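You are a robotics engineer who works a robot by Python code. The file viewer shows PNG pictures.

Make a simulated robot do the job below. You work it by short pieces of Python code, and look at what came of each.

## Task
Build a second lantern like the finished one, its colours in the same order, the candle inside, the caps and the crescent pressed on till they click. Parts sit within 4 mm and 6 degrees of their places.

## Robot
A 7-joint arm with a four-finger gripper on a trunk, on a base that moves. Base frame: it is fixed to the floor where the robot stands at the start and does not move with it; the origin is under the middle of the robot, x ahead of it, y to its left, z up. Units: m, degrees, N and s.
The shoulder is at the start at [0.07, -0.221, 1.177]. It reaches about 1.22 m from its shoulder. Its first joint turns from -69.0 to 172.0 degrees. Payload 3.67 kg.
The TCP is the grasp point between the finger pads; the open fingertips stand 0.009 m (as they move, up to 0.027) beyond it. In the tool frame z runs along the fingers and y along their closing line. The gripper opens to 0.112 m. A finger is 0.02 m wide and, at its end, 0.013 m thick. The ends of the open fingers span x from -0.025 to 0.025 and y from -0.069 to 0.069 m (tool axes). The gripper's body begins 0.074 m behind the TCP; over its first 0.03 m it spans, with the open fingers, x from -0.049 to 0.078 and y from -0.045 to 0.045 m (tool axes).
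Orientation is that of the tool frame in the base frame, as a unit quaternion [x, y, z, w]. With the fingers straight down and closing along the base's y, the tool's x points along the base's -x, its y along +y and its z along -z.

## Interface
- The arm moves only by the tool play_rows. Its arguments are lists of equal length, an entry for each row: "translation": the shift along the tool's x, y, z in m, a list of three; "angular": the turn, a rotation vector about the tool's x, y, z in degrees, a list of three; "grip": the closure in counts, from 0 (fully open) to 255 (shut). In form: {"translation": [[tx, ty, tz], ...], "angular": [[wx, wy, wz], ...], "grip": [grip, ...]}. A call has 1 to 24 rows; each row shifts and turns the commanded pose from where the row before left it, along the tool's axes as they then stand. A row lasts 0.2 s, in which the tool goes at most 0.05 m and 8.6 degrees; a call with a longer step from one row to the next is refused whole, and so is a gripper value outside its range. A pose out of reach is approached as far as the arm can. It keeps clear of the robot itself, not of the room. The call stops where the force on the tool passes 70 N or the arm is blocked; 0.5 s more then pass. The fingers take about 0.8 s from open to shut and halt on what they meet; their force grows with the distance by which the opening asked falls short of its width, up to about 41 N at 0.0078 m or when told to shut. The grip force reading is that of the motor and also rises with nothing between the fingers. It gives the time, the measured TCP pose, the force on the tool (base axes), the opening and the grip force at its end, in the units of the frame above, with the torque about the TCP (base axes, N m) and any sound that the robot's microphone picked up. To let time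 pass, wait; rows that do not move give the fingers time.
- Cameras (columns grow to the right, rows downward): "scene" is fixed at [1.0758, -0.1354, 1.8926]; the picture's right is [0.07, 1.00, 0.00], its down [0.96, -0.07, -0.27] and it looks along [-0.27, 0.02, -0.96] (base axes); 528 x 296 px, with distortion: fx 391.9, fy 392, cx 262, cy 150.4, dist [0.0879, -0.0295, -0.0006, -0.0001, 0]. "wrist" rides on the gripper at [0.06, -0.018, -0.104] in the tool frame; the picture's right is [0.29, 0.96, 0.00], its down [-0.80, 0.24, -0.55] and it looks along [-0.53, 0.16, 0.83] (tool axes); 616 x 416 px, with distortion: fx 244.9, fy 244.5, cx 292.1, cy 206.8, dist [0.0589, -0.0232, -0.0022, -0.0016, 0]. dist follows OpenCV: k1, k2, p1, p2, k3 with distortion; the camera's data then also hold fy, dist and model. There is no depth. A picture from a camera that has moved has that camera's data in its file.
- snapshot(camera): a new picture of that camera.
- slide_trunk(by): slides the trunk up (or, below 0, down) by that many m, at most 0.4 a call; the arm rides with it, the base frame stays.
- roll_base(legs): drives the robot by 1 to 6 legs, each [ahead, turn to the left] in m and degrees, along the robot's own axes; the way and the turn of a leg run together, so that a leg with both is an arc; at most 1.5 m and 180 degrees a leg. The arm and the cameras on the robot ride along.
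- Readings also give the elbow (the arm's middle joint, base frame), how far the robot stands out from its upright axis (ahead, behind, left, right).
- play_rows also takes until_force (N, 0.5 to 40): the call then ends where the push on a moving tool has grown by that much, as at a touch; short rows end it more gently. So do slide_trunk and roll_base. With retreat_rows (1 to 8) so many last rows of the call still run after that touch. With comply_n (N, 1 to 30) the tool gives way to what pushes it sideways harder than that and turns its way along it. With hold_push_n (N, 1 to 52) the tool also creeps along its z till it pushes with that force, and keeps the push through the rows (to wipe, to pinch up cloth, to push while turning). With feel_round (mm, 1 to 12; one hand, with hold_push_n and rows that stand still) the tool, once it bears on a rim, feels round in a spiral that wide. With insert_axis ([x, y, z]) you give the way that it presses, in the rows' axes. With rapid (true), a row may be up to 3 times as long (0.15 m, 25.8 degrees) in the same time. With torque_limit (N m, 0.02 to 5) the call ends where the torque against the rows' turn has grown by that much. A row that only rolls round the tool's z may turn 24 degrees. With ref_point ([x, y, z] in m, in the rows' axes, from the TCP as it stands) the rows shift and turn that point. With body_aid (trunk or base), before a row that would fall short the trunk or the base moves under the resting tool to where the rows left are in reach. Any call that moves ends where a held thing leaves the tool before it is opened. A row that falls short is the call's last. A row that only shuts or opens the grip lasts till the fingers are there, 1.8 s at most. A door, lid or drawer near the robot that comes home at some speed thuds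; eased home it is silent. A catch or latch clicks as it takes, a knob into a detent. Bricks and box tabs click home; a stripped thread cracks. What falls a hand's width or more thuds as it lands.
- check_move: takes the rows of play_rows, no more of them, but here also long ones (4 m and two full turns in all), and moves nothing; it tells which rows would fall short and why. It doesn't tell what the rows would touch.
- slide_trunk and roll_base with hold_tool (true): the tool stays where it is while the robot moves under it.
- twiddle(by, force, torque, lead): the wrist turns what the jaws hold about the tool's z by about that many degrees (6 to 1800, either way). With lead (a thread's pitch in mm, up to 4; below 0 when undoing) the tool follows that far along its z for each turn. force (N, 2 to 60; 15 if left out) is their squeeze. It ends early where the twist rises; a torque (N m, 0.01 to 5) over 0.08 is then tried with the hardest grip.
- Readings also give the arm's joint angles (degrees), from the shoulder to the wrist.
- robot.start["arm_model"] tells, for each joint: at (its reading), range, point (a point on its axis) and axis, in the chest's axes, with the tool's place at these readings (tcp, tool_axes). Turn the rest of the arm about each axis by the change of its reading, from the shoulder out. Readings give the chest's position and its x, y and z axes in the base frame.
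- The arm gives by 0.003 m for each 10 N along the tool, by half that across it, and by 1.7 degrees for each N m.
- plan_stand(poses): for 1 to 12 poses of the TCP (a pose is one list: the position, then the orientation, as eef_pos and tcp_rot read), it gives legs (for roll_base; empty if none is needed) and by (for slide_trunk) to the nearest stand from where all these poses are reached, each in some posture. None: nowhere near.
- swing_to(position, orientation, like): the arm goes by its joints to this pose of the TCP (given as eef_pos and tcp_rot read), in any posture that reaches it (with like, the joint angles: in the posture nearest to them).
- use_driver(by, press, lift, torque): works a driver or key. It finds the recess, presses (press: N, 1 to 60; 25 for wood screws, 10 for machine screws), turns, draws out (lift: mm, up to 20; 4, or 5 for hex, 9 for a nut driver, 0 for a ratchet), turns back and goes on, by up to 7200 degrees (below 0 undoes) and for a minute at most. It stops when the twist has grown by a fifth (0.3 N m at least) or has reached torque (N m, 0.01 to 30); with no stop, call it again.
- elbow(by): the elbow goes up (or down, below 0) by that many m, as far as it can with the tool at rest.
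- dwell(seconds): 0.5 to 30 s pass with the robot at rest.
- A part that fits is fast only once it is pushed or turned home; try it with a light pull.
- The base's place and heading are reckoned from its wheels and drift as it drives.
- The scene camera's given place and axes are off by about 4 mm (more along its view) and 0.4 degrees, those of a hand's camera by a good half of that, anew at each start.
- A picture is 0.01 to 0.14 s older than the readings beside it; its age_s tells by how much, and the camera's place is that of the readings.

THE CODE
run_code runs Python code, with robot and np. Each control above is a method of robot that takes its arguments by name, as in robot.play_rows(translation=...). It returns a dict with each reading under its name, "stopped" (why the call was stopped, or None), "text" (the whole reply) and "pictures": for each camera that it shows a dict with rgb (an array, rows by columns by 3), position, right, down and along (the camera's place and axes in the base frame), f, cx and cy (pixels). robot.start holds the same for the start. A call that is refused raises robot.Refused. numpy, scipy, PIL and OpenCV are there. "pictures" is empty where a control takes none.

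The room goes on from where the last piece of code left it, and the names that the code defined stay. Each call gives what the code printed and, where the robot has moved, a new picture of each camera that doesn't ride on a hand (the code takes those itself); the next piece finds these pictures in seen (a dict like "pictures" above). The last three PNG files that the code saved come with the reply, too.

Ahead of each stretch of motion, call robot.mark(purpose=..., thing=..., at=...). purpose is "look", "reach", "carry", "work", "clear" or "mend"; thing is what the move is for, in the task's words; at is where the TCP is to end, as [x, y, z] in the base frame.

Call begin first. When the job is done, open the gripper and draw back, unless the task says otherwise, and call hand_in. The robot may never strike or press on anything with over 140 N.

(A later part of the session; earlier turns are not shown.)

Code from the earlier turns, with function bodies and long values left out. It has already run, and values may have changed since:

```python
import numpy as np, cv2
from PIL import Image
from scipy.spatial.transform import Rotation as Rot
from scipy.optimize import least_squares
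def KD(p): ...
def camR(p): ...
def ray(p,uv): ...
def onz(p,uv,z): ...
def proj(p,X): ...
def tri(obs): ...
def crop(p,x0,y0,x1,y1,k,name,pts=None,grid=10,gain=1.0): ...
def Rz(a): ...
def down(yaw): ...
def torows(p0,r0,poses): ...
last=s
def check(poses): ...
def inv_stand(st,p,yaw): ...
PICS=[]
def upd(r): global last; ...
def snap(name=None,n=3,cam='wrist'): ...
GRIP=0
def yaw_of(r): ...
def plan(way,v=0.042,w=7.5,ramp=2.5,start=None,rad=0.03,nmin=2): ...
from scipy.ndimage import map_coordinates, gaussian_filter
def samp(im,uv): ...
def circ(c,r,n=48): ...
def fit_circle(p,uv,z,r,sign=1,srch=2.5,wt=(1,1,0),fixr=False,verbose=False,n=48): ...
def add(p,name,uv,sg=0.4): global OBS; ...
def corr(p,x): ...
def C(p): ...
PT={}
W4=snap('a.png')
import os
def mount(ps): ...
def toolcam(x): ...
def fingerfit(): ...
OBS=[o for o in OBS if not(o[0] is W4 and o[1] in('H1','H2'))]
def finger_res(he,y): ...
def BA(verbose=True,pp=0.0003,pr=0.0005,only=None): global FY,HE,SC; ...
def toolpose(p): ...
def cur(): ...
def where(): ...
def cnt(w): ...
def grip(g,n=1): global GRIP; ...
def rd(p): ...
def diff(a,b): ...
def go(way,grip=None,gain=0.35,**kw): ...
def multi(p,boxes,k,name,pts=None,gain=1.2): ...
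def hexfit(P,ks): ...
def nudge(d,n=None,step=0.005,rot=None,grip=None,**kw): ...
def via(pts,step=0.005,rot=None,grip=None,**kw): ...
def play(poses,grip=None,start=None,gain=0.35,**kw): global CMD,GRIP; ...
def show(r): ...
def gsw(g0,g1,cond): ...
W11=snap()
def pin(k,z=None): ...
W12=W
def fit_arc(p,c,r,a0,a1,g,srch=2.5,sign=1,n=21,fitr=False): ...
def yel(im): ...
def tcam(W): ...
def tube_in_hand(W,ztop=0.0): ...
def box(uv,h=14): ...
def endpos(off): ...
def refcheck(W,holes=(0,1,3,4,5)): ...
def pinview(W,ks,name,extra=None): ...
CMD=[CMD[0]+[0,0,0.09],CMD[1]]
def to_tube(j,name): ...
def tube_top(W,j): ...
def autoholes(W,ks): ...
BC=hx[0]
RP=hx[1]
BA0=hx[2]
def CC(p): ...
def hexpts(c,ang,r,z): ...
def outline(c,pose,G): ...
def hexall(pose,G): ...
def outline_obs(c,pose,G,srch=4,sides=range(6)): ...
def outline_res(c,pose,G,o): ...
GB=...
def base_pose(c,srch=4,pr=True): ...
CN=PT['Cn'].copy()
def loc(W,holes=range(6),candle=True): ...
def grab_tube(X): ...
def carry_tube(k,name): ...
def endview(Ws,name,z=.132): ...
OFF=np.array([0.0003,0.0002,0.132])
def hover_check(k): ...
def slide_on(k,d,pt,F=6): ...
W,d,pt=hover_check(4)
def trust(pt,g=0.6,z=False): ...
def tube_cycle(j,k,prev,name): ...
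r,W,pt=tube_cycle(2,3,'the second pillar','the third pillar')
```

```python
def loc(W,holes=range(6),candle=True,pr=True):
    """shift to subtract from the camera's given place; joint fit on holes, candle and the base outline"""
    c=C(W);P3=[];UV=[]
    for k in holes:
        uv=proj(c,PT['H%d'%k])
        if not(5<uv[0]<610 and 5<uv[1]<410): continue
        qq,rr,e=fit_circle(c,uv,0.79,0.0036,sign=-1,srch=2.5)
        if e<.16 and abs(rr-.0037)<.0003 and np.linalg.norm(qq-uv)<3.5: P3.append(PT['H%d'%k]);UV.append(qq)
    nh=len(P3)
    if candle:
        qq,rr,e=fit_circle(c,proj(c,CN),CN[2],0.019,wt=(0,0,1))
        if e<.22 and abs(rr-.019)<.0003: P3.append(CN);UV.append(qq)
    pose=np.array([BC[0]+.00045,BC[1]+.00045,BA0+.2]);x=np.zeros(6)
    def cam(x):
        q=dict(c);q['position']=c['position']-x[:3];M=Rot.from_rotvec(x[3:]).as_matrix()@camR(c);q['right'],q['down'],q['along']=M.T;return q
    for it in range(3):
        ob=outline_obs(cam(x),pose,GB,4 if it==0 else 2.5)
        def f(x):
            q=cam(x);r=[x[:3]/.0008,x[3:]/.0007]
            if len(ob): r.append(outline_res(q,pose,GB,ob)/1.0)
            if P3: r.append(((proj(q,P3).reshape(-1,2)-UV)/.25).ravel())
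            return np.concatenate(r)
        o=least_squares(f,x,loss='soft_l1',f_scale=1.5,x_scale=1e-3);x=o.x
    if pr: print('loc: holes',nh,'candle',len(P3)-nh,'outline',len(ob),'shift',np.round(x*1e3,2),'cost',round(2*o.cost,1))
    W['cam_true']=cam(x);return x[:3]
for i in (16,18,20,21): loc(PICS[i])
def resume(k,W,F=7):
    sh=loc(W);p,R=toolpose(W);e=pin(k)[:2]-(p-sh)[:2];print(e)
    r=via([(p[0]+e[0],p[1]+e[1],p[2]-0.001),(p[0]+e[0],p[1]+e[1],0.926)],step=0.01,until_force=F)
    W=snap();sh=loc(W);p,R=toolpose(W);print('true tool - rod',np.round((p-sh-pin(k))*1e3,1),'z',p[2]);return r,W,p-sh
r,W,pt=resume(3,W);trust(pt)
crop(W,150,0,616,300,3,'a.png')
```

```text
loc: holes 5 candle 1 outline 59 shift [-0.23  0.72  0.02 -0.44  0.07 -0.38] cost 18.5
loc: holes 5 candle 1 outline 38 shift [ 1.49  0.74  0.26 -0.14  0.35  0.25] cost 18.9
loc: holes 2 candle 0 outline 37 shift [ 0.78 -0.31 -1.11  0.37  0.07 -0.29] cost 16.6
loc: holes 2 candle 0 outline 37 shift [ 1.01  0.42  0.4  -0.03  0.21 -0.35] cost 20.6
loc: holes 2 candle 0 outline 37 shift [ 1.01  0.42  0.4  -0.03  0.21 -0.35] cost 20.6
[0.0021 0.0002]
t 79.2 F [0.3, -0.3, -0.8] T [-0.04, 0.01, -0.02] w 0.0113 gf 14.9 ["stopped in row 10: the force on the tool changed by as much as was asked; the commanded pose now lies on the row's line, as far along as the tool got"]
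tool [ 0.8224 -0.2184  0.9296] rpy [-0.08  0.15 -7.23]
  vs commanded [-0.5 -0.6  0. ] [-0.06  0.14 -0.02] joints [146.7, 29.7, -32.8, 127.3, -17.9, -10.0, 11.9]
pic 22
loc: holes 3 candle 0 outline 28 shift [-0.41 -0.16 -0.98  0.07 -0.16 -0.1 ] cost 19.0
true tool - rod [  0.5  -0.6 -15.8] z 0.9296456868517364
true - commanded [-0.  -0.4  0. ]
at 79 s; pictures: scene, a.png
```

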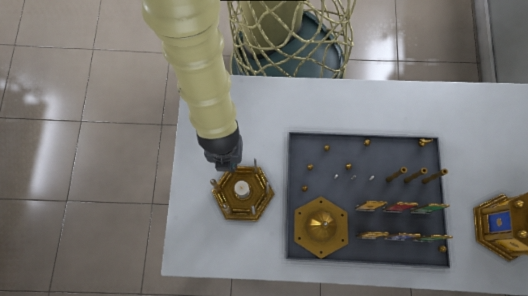

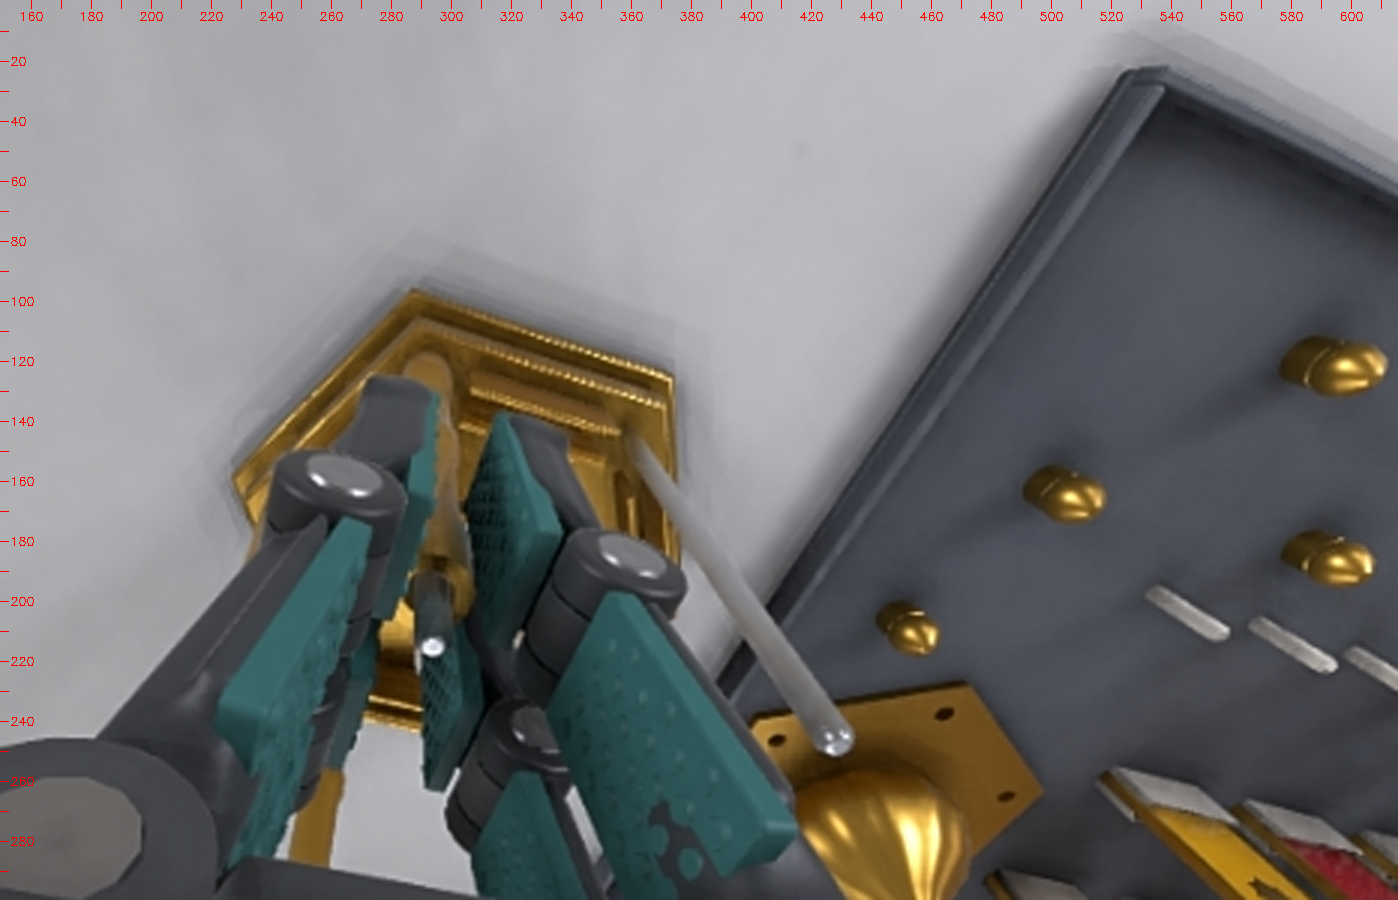

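```python
def carry_tube(k,name):
    P=pin(k);robot.mark(purpose='carry',thing=name,at=[P[0],P[1],0.932])
    x,y,z=CMD[0]
    return go([((x,y,z+0.08),down(-7.2),0.035),((x+0.5*(P[0]-x),max(y-0.16,0.0),1.135),down(-7.2),0.08),((P[0],P[1],1.135),down(-7.2),0.025),((P[0],P[1],1.087),down(-7.2))])
r,W,pt=tube_cycle(3,0,'the third pillar','the fourth pillar')
```

```text
t 79.8 F [0.2, 0.6, -0.5] T [0.0, 0.0, 0.01] w 0.0245 gf 0.0 ['mean force: [0.31, -0.24, -0.3]']
t 84.0 F [-0.6, -0.2, -0.9] T [-0.02, 0.07, -0.02] w 0.0245 gf 0.1 []
tool [0.8818 0.2222 0.9508] rpy [ 0.08  0.18 -7.22]
  vs commanded [-0.3 -0.2  0.8] [ 0.11  0.17 -0.02] joints [132.8, -2.0, 0.3, 108.1, 2.9, -24.8, 36.3]
pic 23
tube [0.8809 0.2226 0.915 ] 0.00745 0.09 vs known [-1.1403  0.1912 -0.4172] vs tool [ -0.862    0.4153 -35.7596]
true - commanded [ 0.9 -0.4  0. ]
t 85.7 F [0.0, -0.7, 0.9] T [0.04, 0.01, 0.0] w 0.0111 gf 15.7 []
tool [0.8825 0.2237 0.918 ] rpy [-0.06  0.29 -7.19]
  vs commanded [0.7 1.2 1.7] [-0.04  0.26  0.01] joints [129.5, -2.1, 0.3, 107.4, 3.1, -22.4, 36.2]
t 90.1 F [0.5, -0.7, 0.6] T [0.03, 0.0, -0.02] w 0.0111 gf 15.6 []
tool [ 0.9486 -0.1644  1.0886] rpy [ 0.03  0.03 -7.16]
  vs commanded [1.  0.9 1.6] [0.03 0.03 0.04] joints [155.5, 23.4, -26.9, 112.9, -13.5, -35.3, 14.0]
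pic 24
loc: holes 6 candle 1 outline 51 shift [ 0.32 -0.96  0.68  0.12  0.19 -0.09] cost 30.6
true tool - rod [  0.7   1.9 141.5] end to rod [-0.3 -2.2 -9.5]
true - commanded [0.5 1.8 0. ]
t 96.1 F [1.6, 2.0, 0.7] T [0.03, -0.08, -0.01] w 0.0111 gf 14.8 ["stopped in row 16: the force on the tool changed by as much as was asked; the commanded pose now lies on the row's line, as far along as the tool got"]
tool [ 0.9475 -0.1653  0.9663] rpy [ 0.1   0.01 -7.11]
  vs commanded [-0.   0.9  0. ] [ 0.1  -0.    0.09] joints [143.7, 28.0, -24.1, 112.5, -14.5, -23.8, 14.6]
pic 25
loc: holes 4 candle 1 outline 47 shift [-0.42  0.18  1.19 -0.18 -0.14 -0.77] cost 12.6
true tool - rod [ 0.3 -0.1 18.7] z 0.9662501322407732
true - commanded [0.4 0.6 0. ]
at 96 s; pictures: scene, b.png, a.png
```

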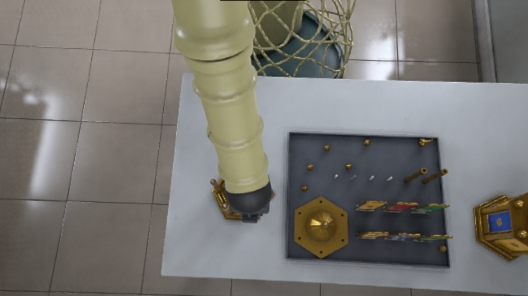

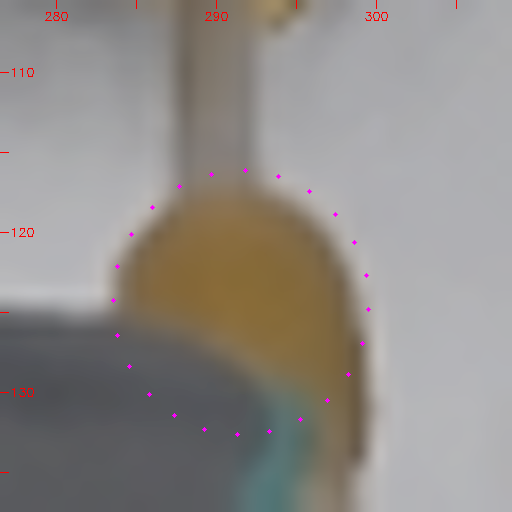

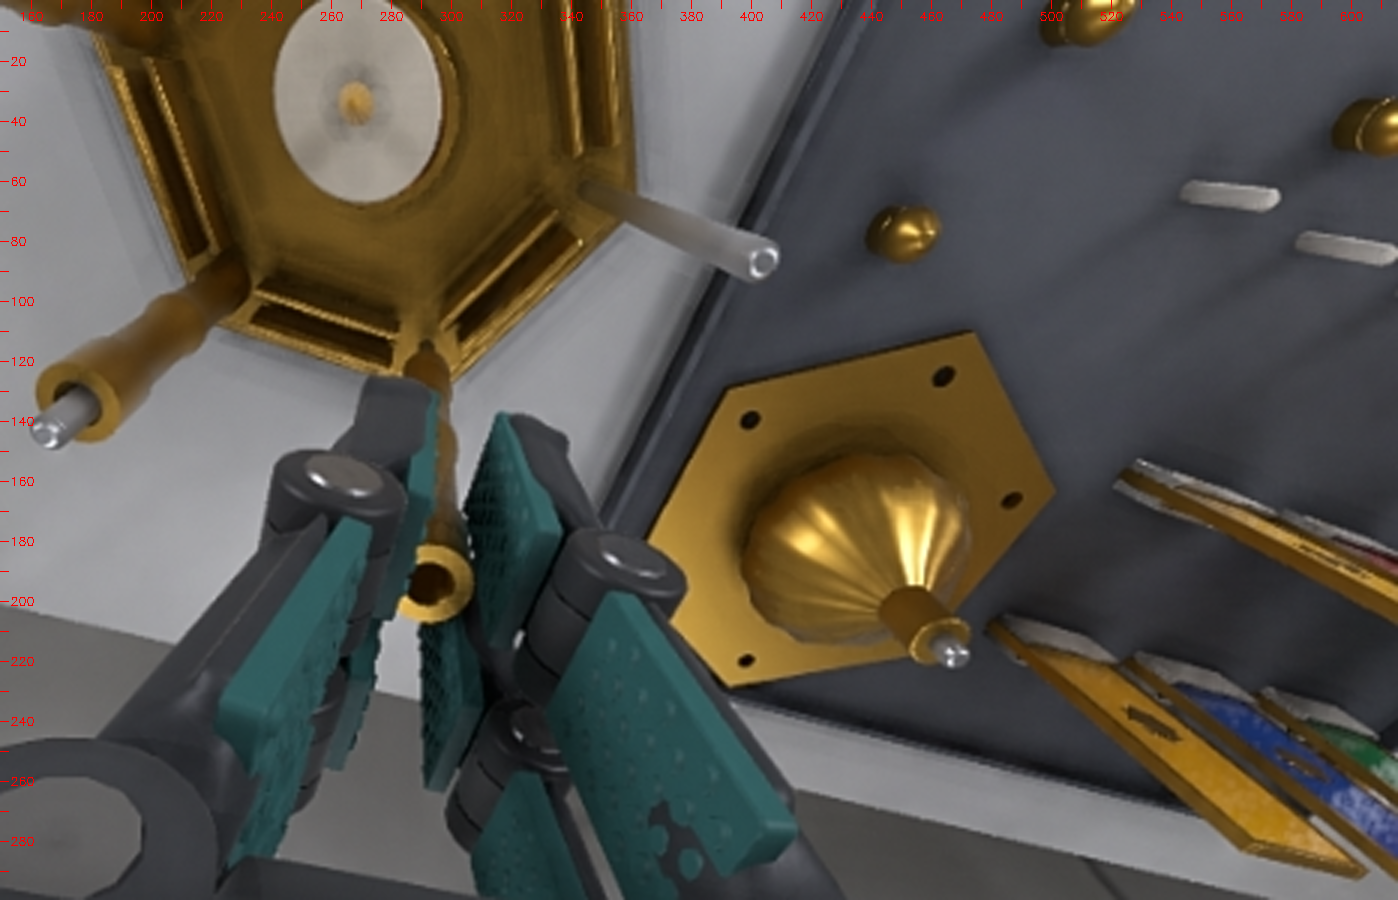

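```python
def ease(k,F=9):
    f=np.array(last['force'][:2]);e=np.clip(f*0.00035,-.001,.001);p,R=cur();print(e)
    r=via([(p[0]+e[0],p[1]+e[1],p[2]-0.001),(p[0]+e[0],p[1]+e[1],0.926)],step=0.01,until_force=F)
    W=snap();sh=loc(W);p,R=toolpose(W);print('true tool - rod',np.round((p-sh-pin(k))*1e3,1),'z',p[2]);return r,W,p-sh
r,W,pt=ease(0);trust(pt)
crop(W,100,0,566,300,3,'a.png')
```

```text
[0.0006 0.0007]
t 98.5 F [1.2, 1.7, -0.9] T [0.02, -0.07, 0.0] w 0.0111 gf 15.5 ["stopped in row 5: the force on the tool changed by as much as was asked; the commanded pose now lies on the row's line, as far along as the tool got"]
tool [ 0.9488 -0.1657  0.9322] rpy [ 0.15 -0.07 -7.21]
  vs commanded [ 0.5 -0.7  0. ] [ 0.12 -0.09 -0.03] joints [140.2, 29.0, -23.1, 111.8, -14.3, -21.3, 14.6]
pic 26
loc: holes 5 candle 1 outline 43 shift [ 0.98 -0.15 -0.74 -0.32  0.25  0.62] cost 21.0
true tool - rod [  0.2  -0.3 -13.5] z 0.9321552939698069
true - commanded [-0.6 -0.4  0. ]
at 98 s; pictures: scene, a.png
```

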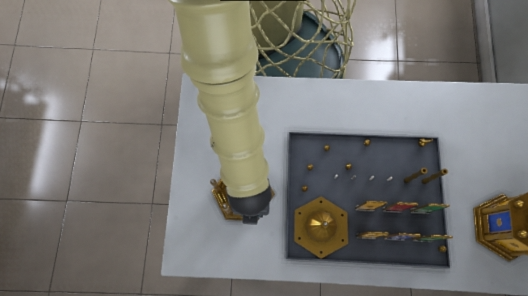

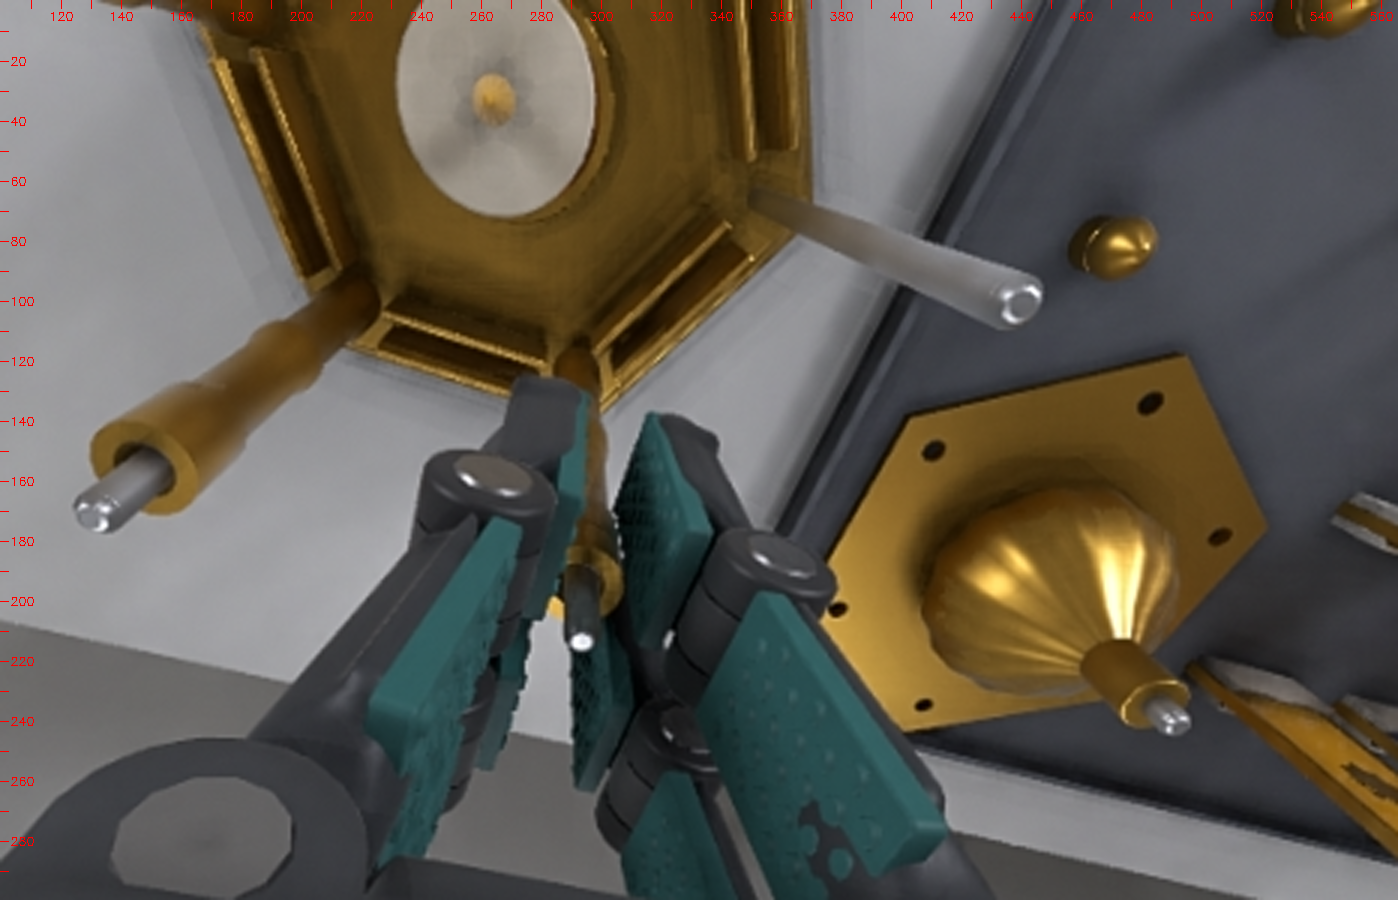

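```python
slide_on.__defaults__=(9,)
r,W,pt=tube_cycle(4,2,'the fourth pillar','the fifth pillar')
```

```text
t 99.0 F [-1.1, 0.9, -0.5] T [-0.02, -0.02, -0.01] w 0.0241 gf 0.0 ['mean force: [0.82, 0.62, -0.11]']
t 102.8 F [0.1, -0.3, 0.4] T [0.04, 0.02, 0.0] w 0.0241 gf 0.0 []
tool [0.8873 0.2714 0.9512] rpy [ 0.08 -0.06 -7.25]
  vs commanded [-0.8 -0.7  1.2] [ 0.07 -0.07 -0.05] joints [131.1, -4.8, 2.2, 103.5, 3.5, -27.5, 39.2]
pic 27
tube [0.8879 0.272  0.915 ] 0.00751 0.1 vs known [-0.2366 -0.0367 -1.1698] vs tool [  0.6005   0.6224 -36.2202]
true - commanded [-0.5 -0.5  0. ]
t 104.9 F [1.0, -0.2, 1.1] T [0.01, 0.0, 0.01] w 0.0106 gf 12.3 []
tool [0.8885 0.2733 0.9171] rpy [ 0.02  0.03 -7.24]
  vs commanded [0.1 1.1 1.1] [ 0.01  0.03 -0.03] joints [127.9, -5.1, 2.0, 102.5, 3.7, -25.2, 39.2]
t 108.9 F [-0.1, 0.7, -0.5] T [0.0, -0.01, 0.0] w 0.0106 gf 12.3 []
tool [ 0.8326 -0.1508  1.0876] rpy [ 0.02 -0.02 -7.37]
  vs commanded [ 1.6 -0.5  0.6] [ 0.01 -0.02 -0.17] joints [162.2, 18.7, -29.5, 129.0, -15.0, -26.9, 16.7]
pic 28
loc: holes 1 candle 0 outline 53 shift [-0.22  0.87 -0.4  -0.19 -0.11  0.12] cost 26.6
true tool - rod [  1.8  -1.4 141.6] end to rod [-1.6  1.1 -9.6]
true - commanded [ 1.6 -1.3  0. ]
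t 116.1 F [1.8, 0.9, -0.2] T [0.0, -0.09, -0.01] w 0.0101 gf 10.7 ["stopped in row 19: the force on the tool changed by as much as was asked; the commanded pose now lies on the row's line, as far along as the tool got"]
tool [ 0.8308 -0.151   0.9318] rpy [ 0.08 -0.12 -7.23]
  vs commanded [ 0.5 -1.1 -0. ] [ 0.06 -0.12 -0.  ] joints [143.4, 24.6, -25.9, 127.8, -14.9, -9.2, 16.9]
pic 29
loc: holes 3 candle 0 outline 35 shift [-0.13 -0.05 -0.13 -0.46  0.09  1.09] cost 30.0
true tool - rod [ -0.   -0.6 -14.5] z 0.9317845736528192
true - commanded [ 0.6 -0.9  0. ]
at 116 s; pictures: scene, b.png, a.png
```

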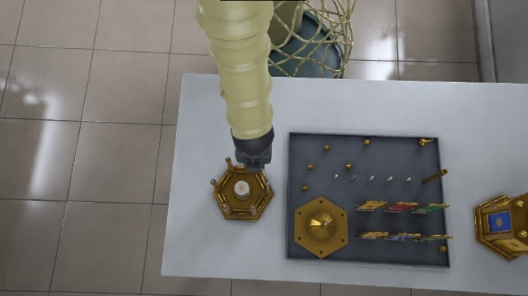

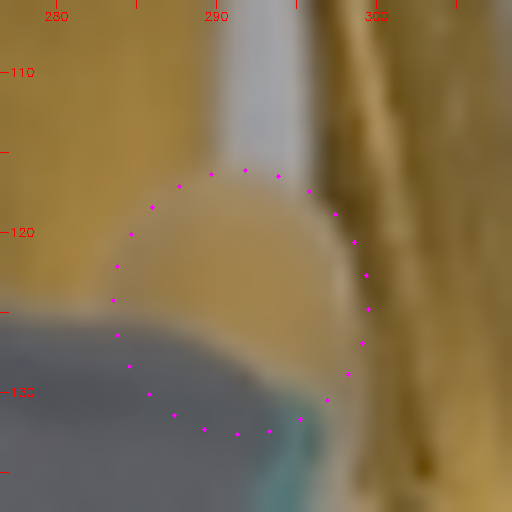

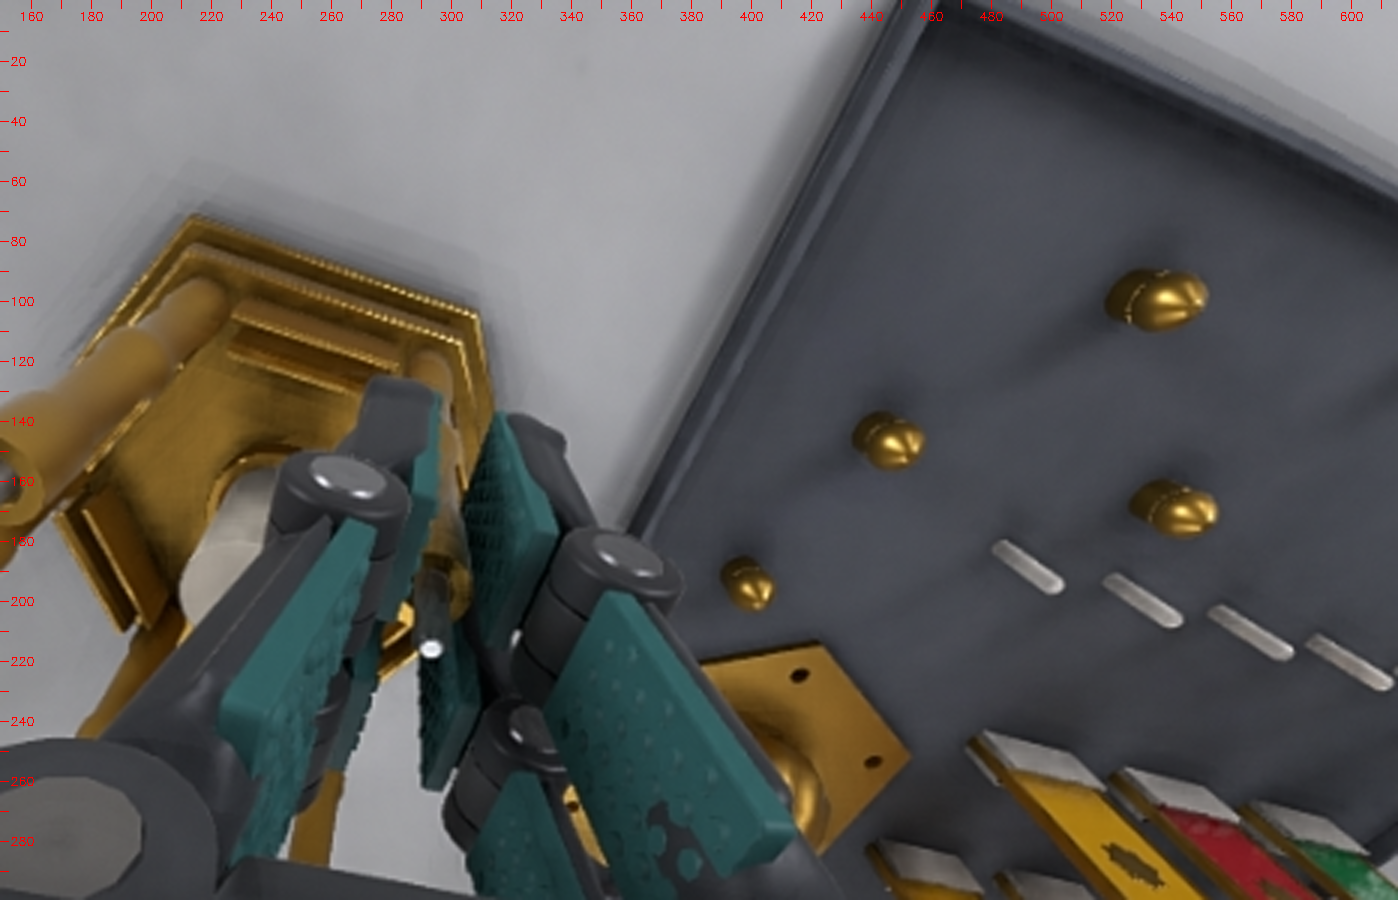

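```python
r,W,pt=tube_cycle(5,1,'the fifth pillar','the sixth pillar')
crop(W,0,0,616,300,2.5,'a.png')
```

```text
t 116.7 F [-0.1, 0.5, 1.1] T [0.01, 0.0, 0.03] w 0.0247 gf 0.0 ['mean force: [0.35, 0.23, 0.1]']
t 120.6 F [0.0, 0.9, -0.8] T [-0.01, 0.0, -0.01] w 0.0247 gf 0.1 []
tool [0.8916 0.3222 0.9498] rpy [ 0.03 -0.05 -7.21]
  vs commanded [-2.8  0.6 -0.2] [ 0.02 -0.06 -0.01] joints [129.4, -8.2, 3.4, 98.4, 4.8, -30.7, 41.6]
pic 30
tube [0.8948 0.3215 0.915 ] 0.0075 0.09 vs known [ 0.3518 -0.0478 -0.7188] vs tool [  3.1855  -0.6638 -34.7981]
true - commanded [-2.8  0.6  0. ]
t 122.1 F [-0.2, 0.2, 0.2] T [0.0, 0.02, 0.0] w 0.0094 gf 10.4 []
tool [0.895  0.3213 0.9178] rpy [-0.04 -0.09 -7.18]
  vs commanded [-0.6 -0.   0.6] [-0.06 -0.07  0.02] joints [126.2, -8.0, 2.9, 97.0, 4.8, -28.9, 41.3]
t 126.1 F [0.6, 0.5, -0.8] T [-0.01, 0.04, 0.01] w 0.0094 gf 10.0 []
tool [ 0.8947 -0.124   1.088 ] rpy [-0.03 -0.03 -7.25]
  vs commanded [1.  0.2 1. ] [-0.03 -0.03 -0.05] joints [157.4, 19.5, -25.1, 120.9, -13.1, -30.9, 17.8]
pic 31
loc: holes 3 candle 1 outline 64 shift [ 0.31  0.13 -0.11 -0.46  0.21  0.37] cost 33.5
true tool - rod [  0.7   0.1 141.7] end to rod [-0.5 -0.2 -9.7]
true - commanded [0.6 0.  0. ]
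t 133.3 F [-2.0, 3.1, 1.5] T [0.08, 0.07, 0.01] w 0.0094 gf 9.7 ["stopped in row 19: the force on the tool changed by as much as was asked; the commanded pose now lies on the row's line, as far along as the tool got"]
tool [ 0.8938 -0.1245  0.9337] rpy [ 0.02  0.06 -7.27]
  vs commanded [ 0.5 -0.4 -0. ] [ 0.03  0.06 -0.06] joints [140.5, 24.4, -21.7, 119.5, -12.9, -15.7, 17.7]
pic 32
loc: holes 2 candle 1 outline 55 shift [-0.81 -0.28  0.84 -0.35 -0.11  0.48] cost 40.6
true tool - rod [  1.   -0.  -13.6] z 0.933670298999993
true - commanded [ 1.2 -0.   0. ]
at 133 s; pictures: scene, b.png, a.png
```

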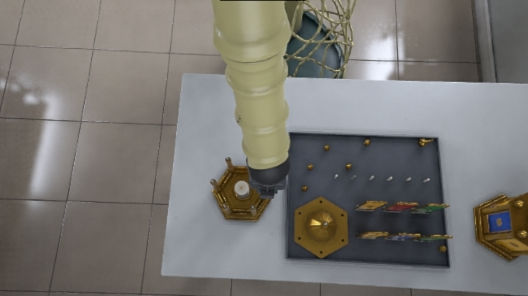

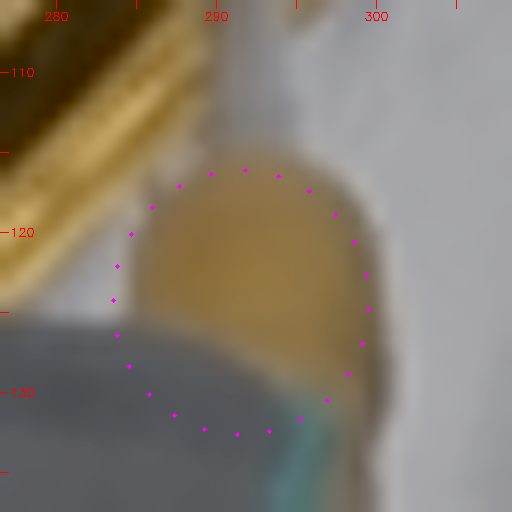

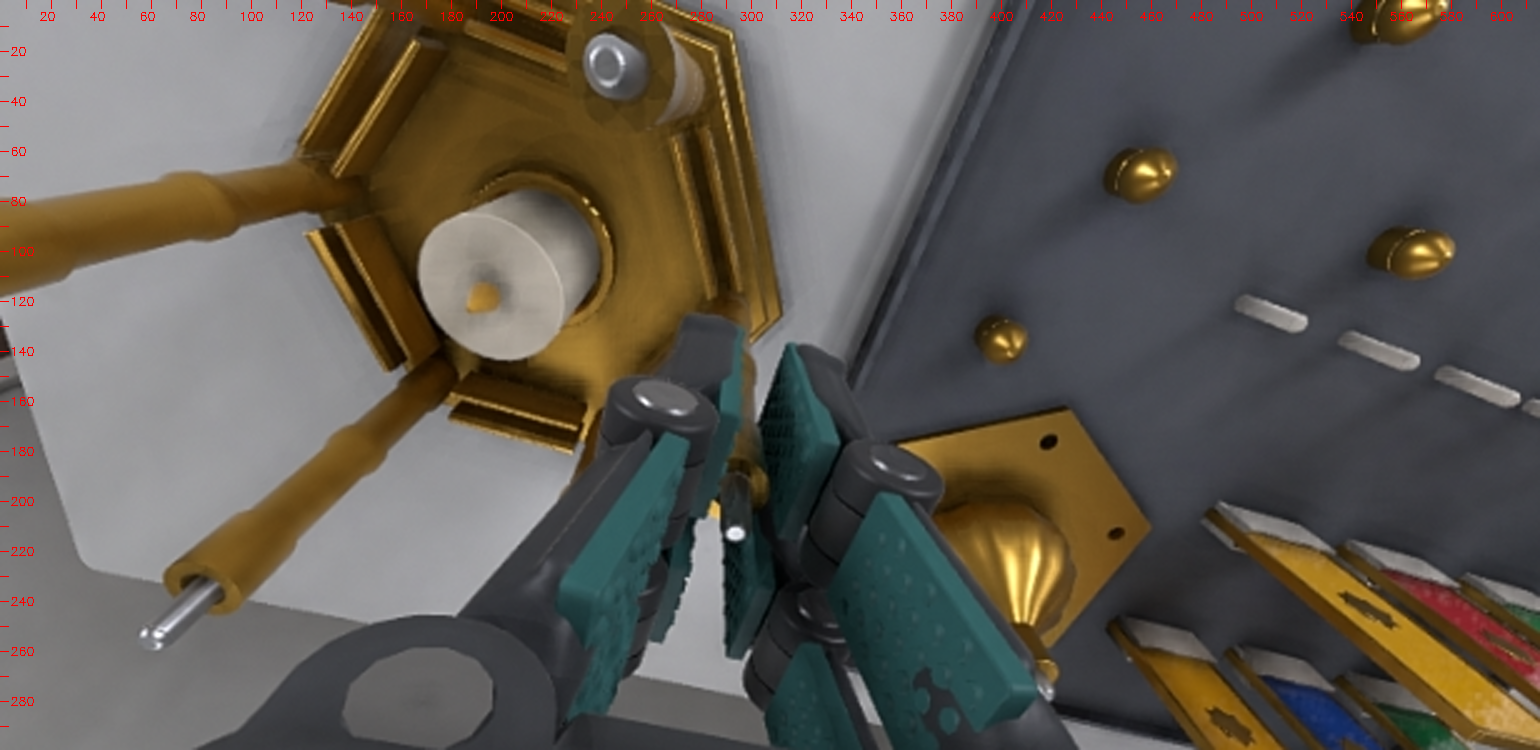

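```python
def slot(s_):
    a=np.radians(BA0+30+60*s_);n=np.array([np.cos(a),np.sin(a),0]);t=np.array([-n[1],n[0],0]);return np.array([*BC,0])+n*RP*np.cos(np.pi/6),n,t
def rect(c,o,u,v,U,V,res=1e-4):
    us=np.arange(-U,U,res);vs=np.arange(-V,V,res);X=o+us[None,:,None]*u+vs[:,None,None]*v
    q=proj(c,X.reshape(-1,3)).reshape(len(vs),len(us),2).astype(np.float32)
    im=cv2.remap(c['rgb'],q[...,0],q[...,1],cv2.INTER_CUBIC);im=(255*(im/255.)**(1/1.4)).astype(np.uint8)
    for k in np.arange(-int(U*1e3),int(U*1e3)+1):
        x=int((k*1e-3+U)/res);cv2.line(im,(x,0),(x,14 if k%5==0 else 6),(255,0,0) if k else (0,0,255),1)
    for k in np.arange(-int(V*1e3),int(V*1e3)+1):
        y=int((k*1e-3+V)/res);cv2.line(im,(0,y),(14 if k%5==0 else 6,y),(255,0,0) if k else (0,0,255),1)
    return im
ims=[]
for Wx,s_ in ((PICS[14],4),(PICS[32],1),(PICS[26],0),(PICS[18],3),(PICS[32],4)):
    if 'cam_true' not in Wx: loc(Wx)
    c=Wx['cam_true'];o,n,t=slot(s_);o=o+[0,0,.819];print(s_,'camera across',(c['position']-o)@n,'up',c['position'][2]-.819)
    ims.append(rect(c,o,n,t,.015,.035))
Image.fromarray(np.hstack(ims)).save('a.png')
c=CC(W4);ims=[]
for nm in('N1','N2'):
    o=(PT[nm+'a']+PT[nm+'b'])/2;print(nm,o,np.linalg.norm(PT[nm+'a']-PT[nm+'b']));ims.append(rect(c,o,np.array([np.cos(-.1257),np.sin(-.1257),0]),np.array([np.sin(.1257),np.cos(.1257),0]),.015,.035))
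Image.fromarray(np.hstack(ims)).save('b.png')
for nm in('N0','N1','N2','F0','F1','F2'): print(nm,(PT[nm+'a']+PT[nm+'b'])/2,np.linalg.norm(PT[nm+'a']-PT[nm+'b']))
```

```text
loc: holes 5 candle 0 outline 40 shift [-0.26 -0.66  0.56  0.8  -0.18 -0.01] cost 10.4
4 camera across -0.014448468881454646 up 0.21525818275509634
1 camera across 0.013303070809243022 up 0.21747723786315043
0 camera across -0.04736752252657936 up 0.21736225120072583
3 camera across 0.04693308836060255 up 0.21575698118846454
4 camera across -0.1308340958179104 up 0.21747723786315043
N1 [0.9669 0.2167 0.9121] 0.04984349386699375
N2 [0.976  0.2912 0.9134] 0.0498154501037053
N0 [0.9577 0.1415 0.9146] 0.05200753871948838
N1 [0.9669 0.2167 0.9121] 0.04984349386699375
N2 [0.976  0.2912 0.9134] 0.0498154501037053
F0 [1.0313 0.1337 0.9127] 0.049816689494044615
F1 [1.0403 0.2075 0.9136] 0.050128063483109525
F2 [1.0498 0.2818 0.9135] 0.04984653532959581
at 133 s; pictures: a.png, b.png
```

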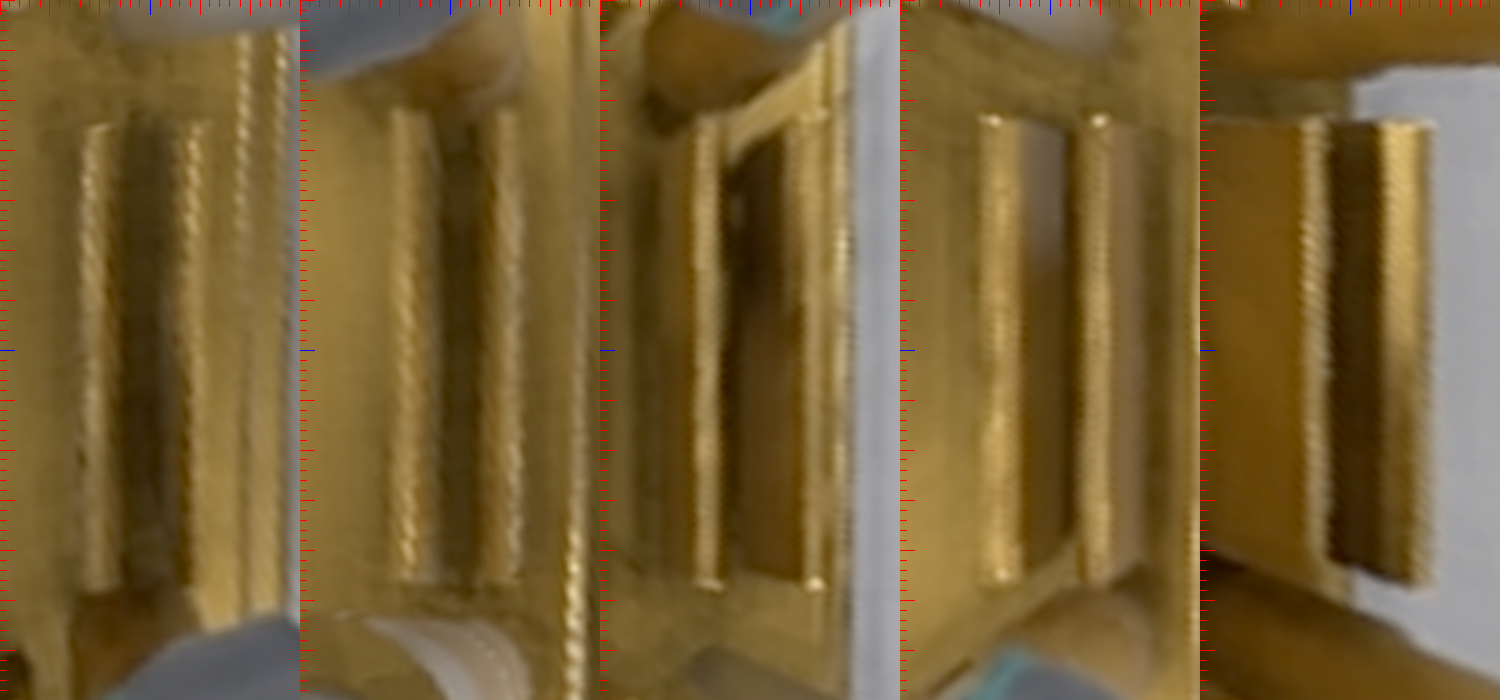

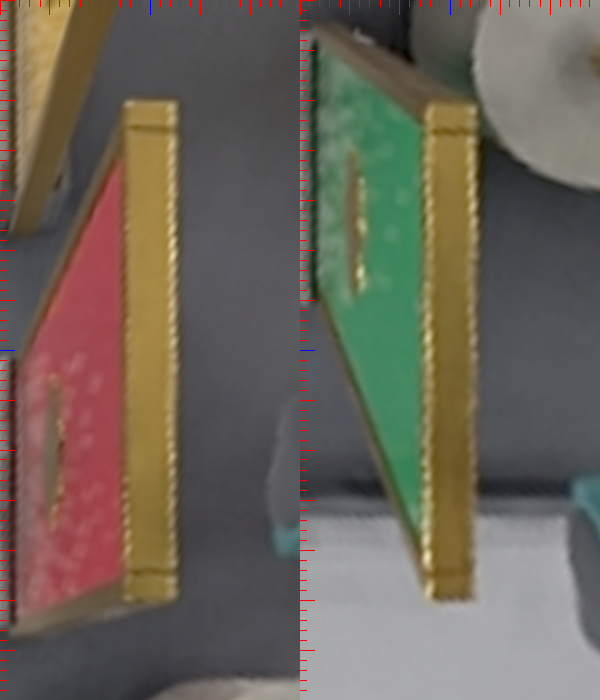

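```python
PANE={nm:(PT[nm+'a']+PT[nm+'b'])/2 for nm in('N0','N1','N2','F0','F1','F2')}
PANE['N0']=np.array([0.9577,0.1424,0.913])
for nm in PANE: PANE[nm][2]=0.9132
YP=82.8
def to_pane(nm,name,w=0.026):
    X=PANE[nm];robot.mark(purpose='reach',thing=name,at=[X[0],X[1],0.921])
    x,y,z=CMD[0];R=CMD[1]
    return go([((x,y,1.0),R,0.02),((X[0],X[1],1.0),down(YP),0.03),((X[0],X[1],0.95),down(YP))],grip=gsw(GRIP,cnt(w),lambda p:p[2]>0.978))
x,y,z=CMD[0]
robot.mark(purpose='clear',thing='the sixth pillar',at=[x,y,0.99]);grip(cnt(0.026))
to_pane('N0','a yellow pane')
W=snap('a.png')
def pane_top(W,nm,name=None):
    c=C(W);g=gaussian_filter(c['rgb'].astype(float),(0.5,0.5,0));X0=PANE[nm]
    def edges(x):
        a=np.radians(x[2]);n=np.array([np.cos(a),np.sin(a),0]);t=np.array([-n[1],n[0],0]);o=np.array([x[0],x[1],X0[2]])
        s1=np.linspace(-.022,.022,23)[:,None];s2=np.linspace(-.0018,.0018,7)[:,None]
        return [(o+s1*t+n*.0026,n),(o+s1*t-n*.0026,n),(o+s2*n+t*.025,t),(o+s2*n-t*.025,t)]
    def sc(x):
        out=[]
        for P,d in edges(x):
            a=proj(c,P+d*.0005);b=proj(c,P-d*.0005)
            v=np.stack([map_coordinates(g[...,i],[a[:,1],a[:,0]],order=1)-map_coordinates(g[...,i],[b[:,1],b[:,0]],order=1) for i in range(3)],1)
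            out.append(np.mean(np.linalg.norm(v,axis=1)**.7))
        return np.array(out)
    x=np.array([X0[0],X0[1],-7.2]);n=np.array([np.cos(-.1257),np.sin(-.1257),0]);t=np.array([-n[1],n[0],0])
    for it in range(2):
        ds=np.arange(-.0025,.00251,.0001);x=x+n*ds[np.argmax([sc(x+n*d)[:2].sum() for d in ds])]
        x=x+t*ds[np.argmax([sc(x+t*d)[2:].sum() for d in ds])]
        da=np.arange(-1.5,1.51,.1);x[2]+=da[np.argmax([sc(x+[0,0,d])[:2].sum() for d in da])]
    X=np.array([x[0],x[1],X0[2]]);p,R=toolpose(W)
    print('pane',X,round(x[2],1),np.round(sc(x),1),'vs known',np.round((X-X0)*1e3,1),'vs tool',np.round((X-p)*1e3,1))
    if name: Image.fromarray(rect(c,X,t,n,.035,.012,5e-5)).save(name)
    return X
X=pane_top(W,'N0','b.png')
```

```text
t 133.8 F [-0.4, -0.2, -0.3] T [0.0, 0.02, 0.01] w 0.0262 gf 0.0 ['mean force: [-1.05, 1.11, -0.07]']
t 137.8 F [-0.4, -0.3, 1.1] T [-0.01, 0.02, -0.05] w 0.0262 gf 0.0 []
tool [0.9564 0.1441 0.9474] rpy [ 0.21  0.03 82.88]
  vs commanded [-1.3  1.7 -2.6] [-0.    0.21  0.08] joints [130.5, 21.4, 8.7, 103.2, -39.3, -33.6, -29.2]
pic 33
pane [0.9554 0.1434 0.9132] -7.2 [12.4 14.   9.7 13.1] vs known [-2.3  1.   0. ] vs tool [ -1.   -0.7 -34.2]
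at 138 s; pictures: scene, a.png, b.png
```

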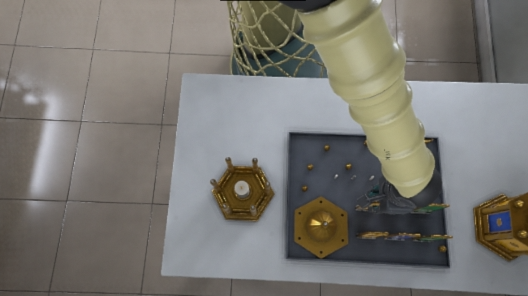

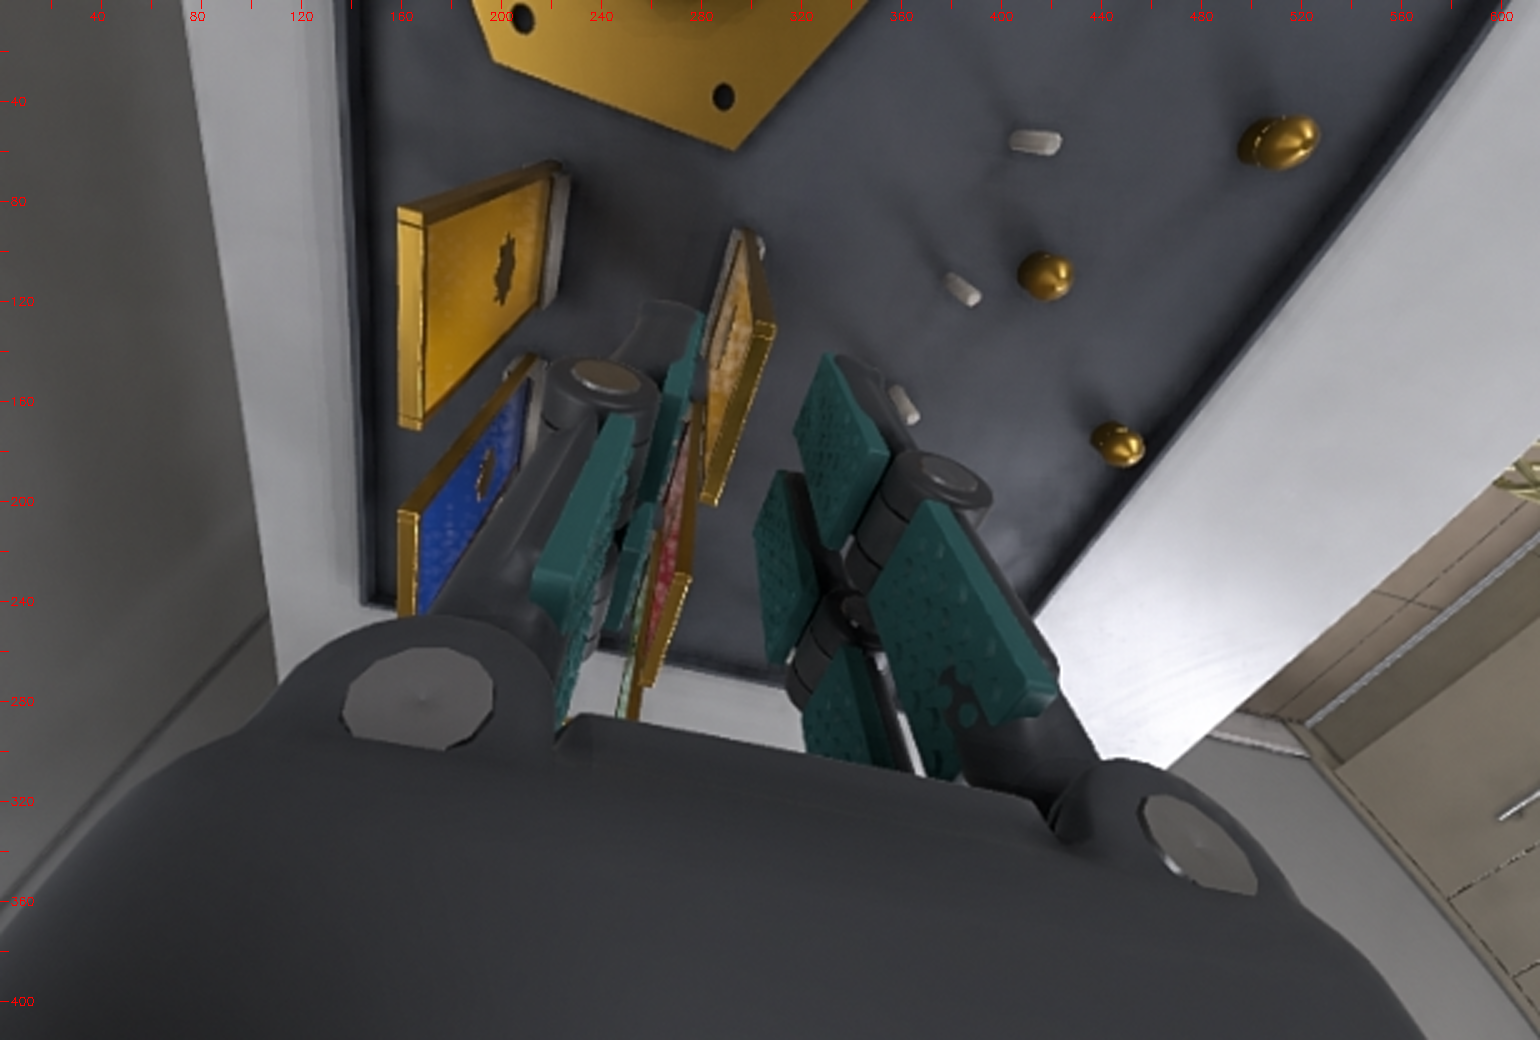

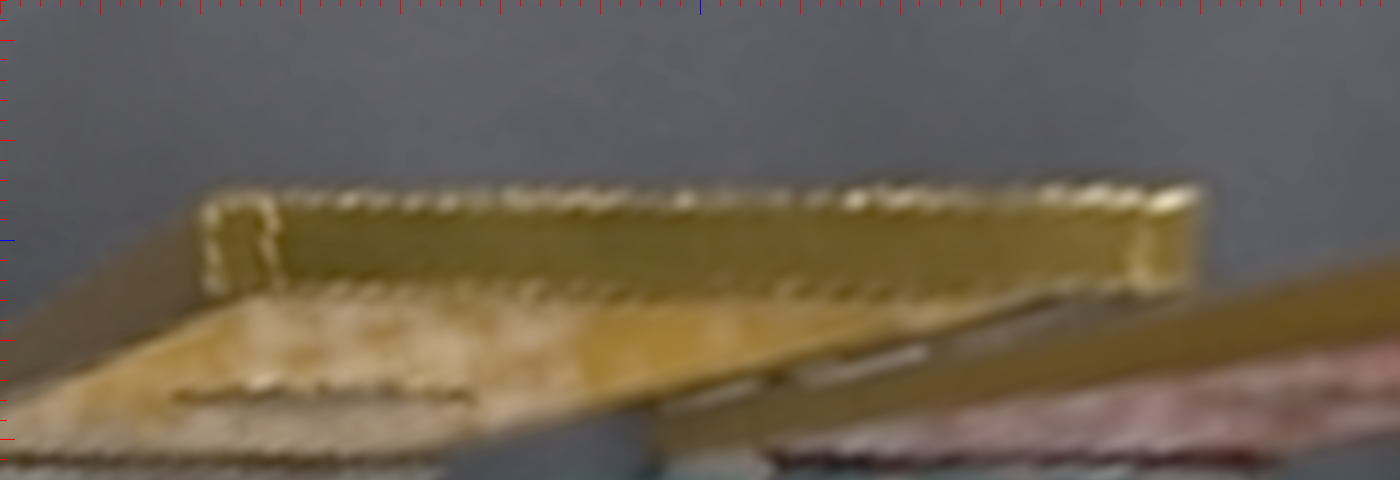

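```python
autoholes(W,(1,2));c=C(W)
for k in(1,2): print([(onz(c,o[2],.7898)-PT[o[1]])*1e3 for o in OBS if o[0] is W and o[1]=='H%d'%k])
def grab_pane(X,z=0.9212):
    p,R=cur();t=np.array([X[0],X[1],z])
    ps=[(p+(t-p)*np.array([f,f,g]),R) for f,g in((.6,.2),(1,.55),(1,.85),(1,1),(1,1))]
    return play(ps,[GRIP]*4+[cnt(0.002)],start=(p,R))
def slot_yaw(s_): return (BA0+0.1+30+60*s_-90)%180
def carry_pane(s_,name):
    o,n,t=slot(s_);robot.mark(purpose='carry',thing=name,at=[o[0],o[1],0.937])
    x,y,z=CMD[0];R=CMD[1];Y=down(slot_yaw(s_))
    return go([((x,y,1.01),R,0.05),((x+0.5*(o[0]-x),0.0,1.125),None,0.08),((o[0],o[1],1.125),Y,0.025),((o[0],o[1],1.078),Y)])
r=grab_pane(X);assert 0.002<r['grip_width']<0.007
Wg=snap()
r=carry_pane(5,'a yellow pane')
W=snap('a.png');sh=loc(W)
multi(Wg,[(270,70,330,150)],12,'l.png');multi(W,[(270,70,330,150)],12,'r.png')
def hs(names,out): 
    ims=[np.array(Image.open(n)) for n in names];h=max(i.shape[0] for i in ims)
    for n in names: os.remove(n)
    Image.fromarray(np.hstack([np.pad(i,((0,h-i.shape[0]),(0,4),(0,0))) for i in ims])).save(out)
hs(['l.png','r.png'],'b.png')
```

```text
[array([-2.2056,  1.4616, -0.0631])]
[array([-2.1383,  1.5446, -0.0062])]
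t 139.5 F [0.3, -0.6, 1.0] T [-0.06, 0.03, -0.01] w 0.005 gf 15.0 []
tool [0.9548 0.1439 0.9239] rpy [-0.25  0.07 82.76]
  vs commanded [-1.8  2.   0.4] [-0.1  -0.27 -0.06] joints [128.3, 20.3, 8.1, 103.1, -39.8, -30.8, -28.3]
pic 34
t 142.9 F [0.4, 0.5, -1.2] T [-0.02, 0.02, -0.01] w 0.005 gf 39.5 []
tool [ 0.9415 -0.1982  1.0783] rpy [-0.2   0.04 82.74]
  vs commanded [-1.8  0.8  0.3] [-0.07 -0.19 -0.02] joints [164.2, 39.5, -22.6, 113.2, -43.5, -42.2, -54.4]
pic 35
loc: holes 2 candle 1 outline 45 shift [-2.38  0.3   0.76 -0.11 -0.27 -0.01] cost 26.9
at 143 s; pictures: scene, a.png, b.png
```

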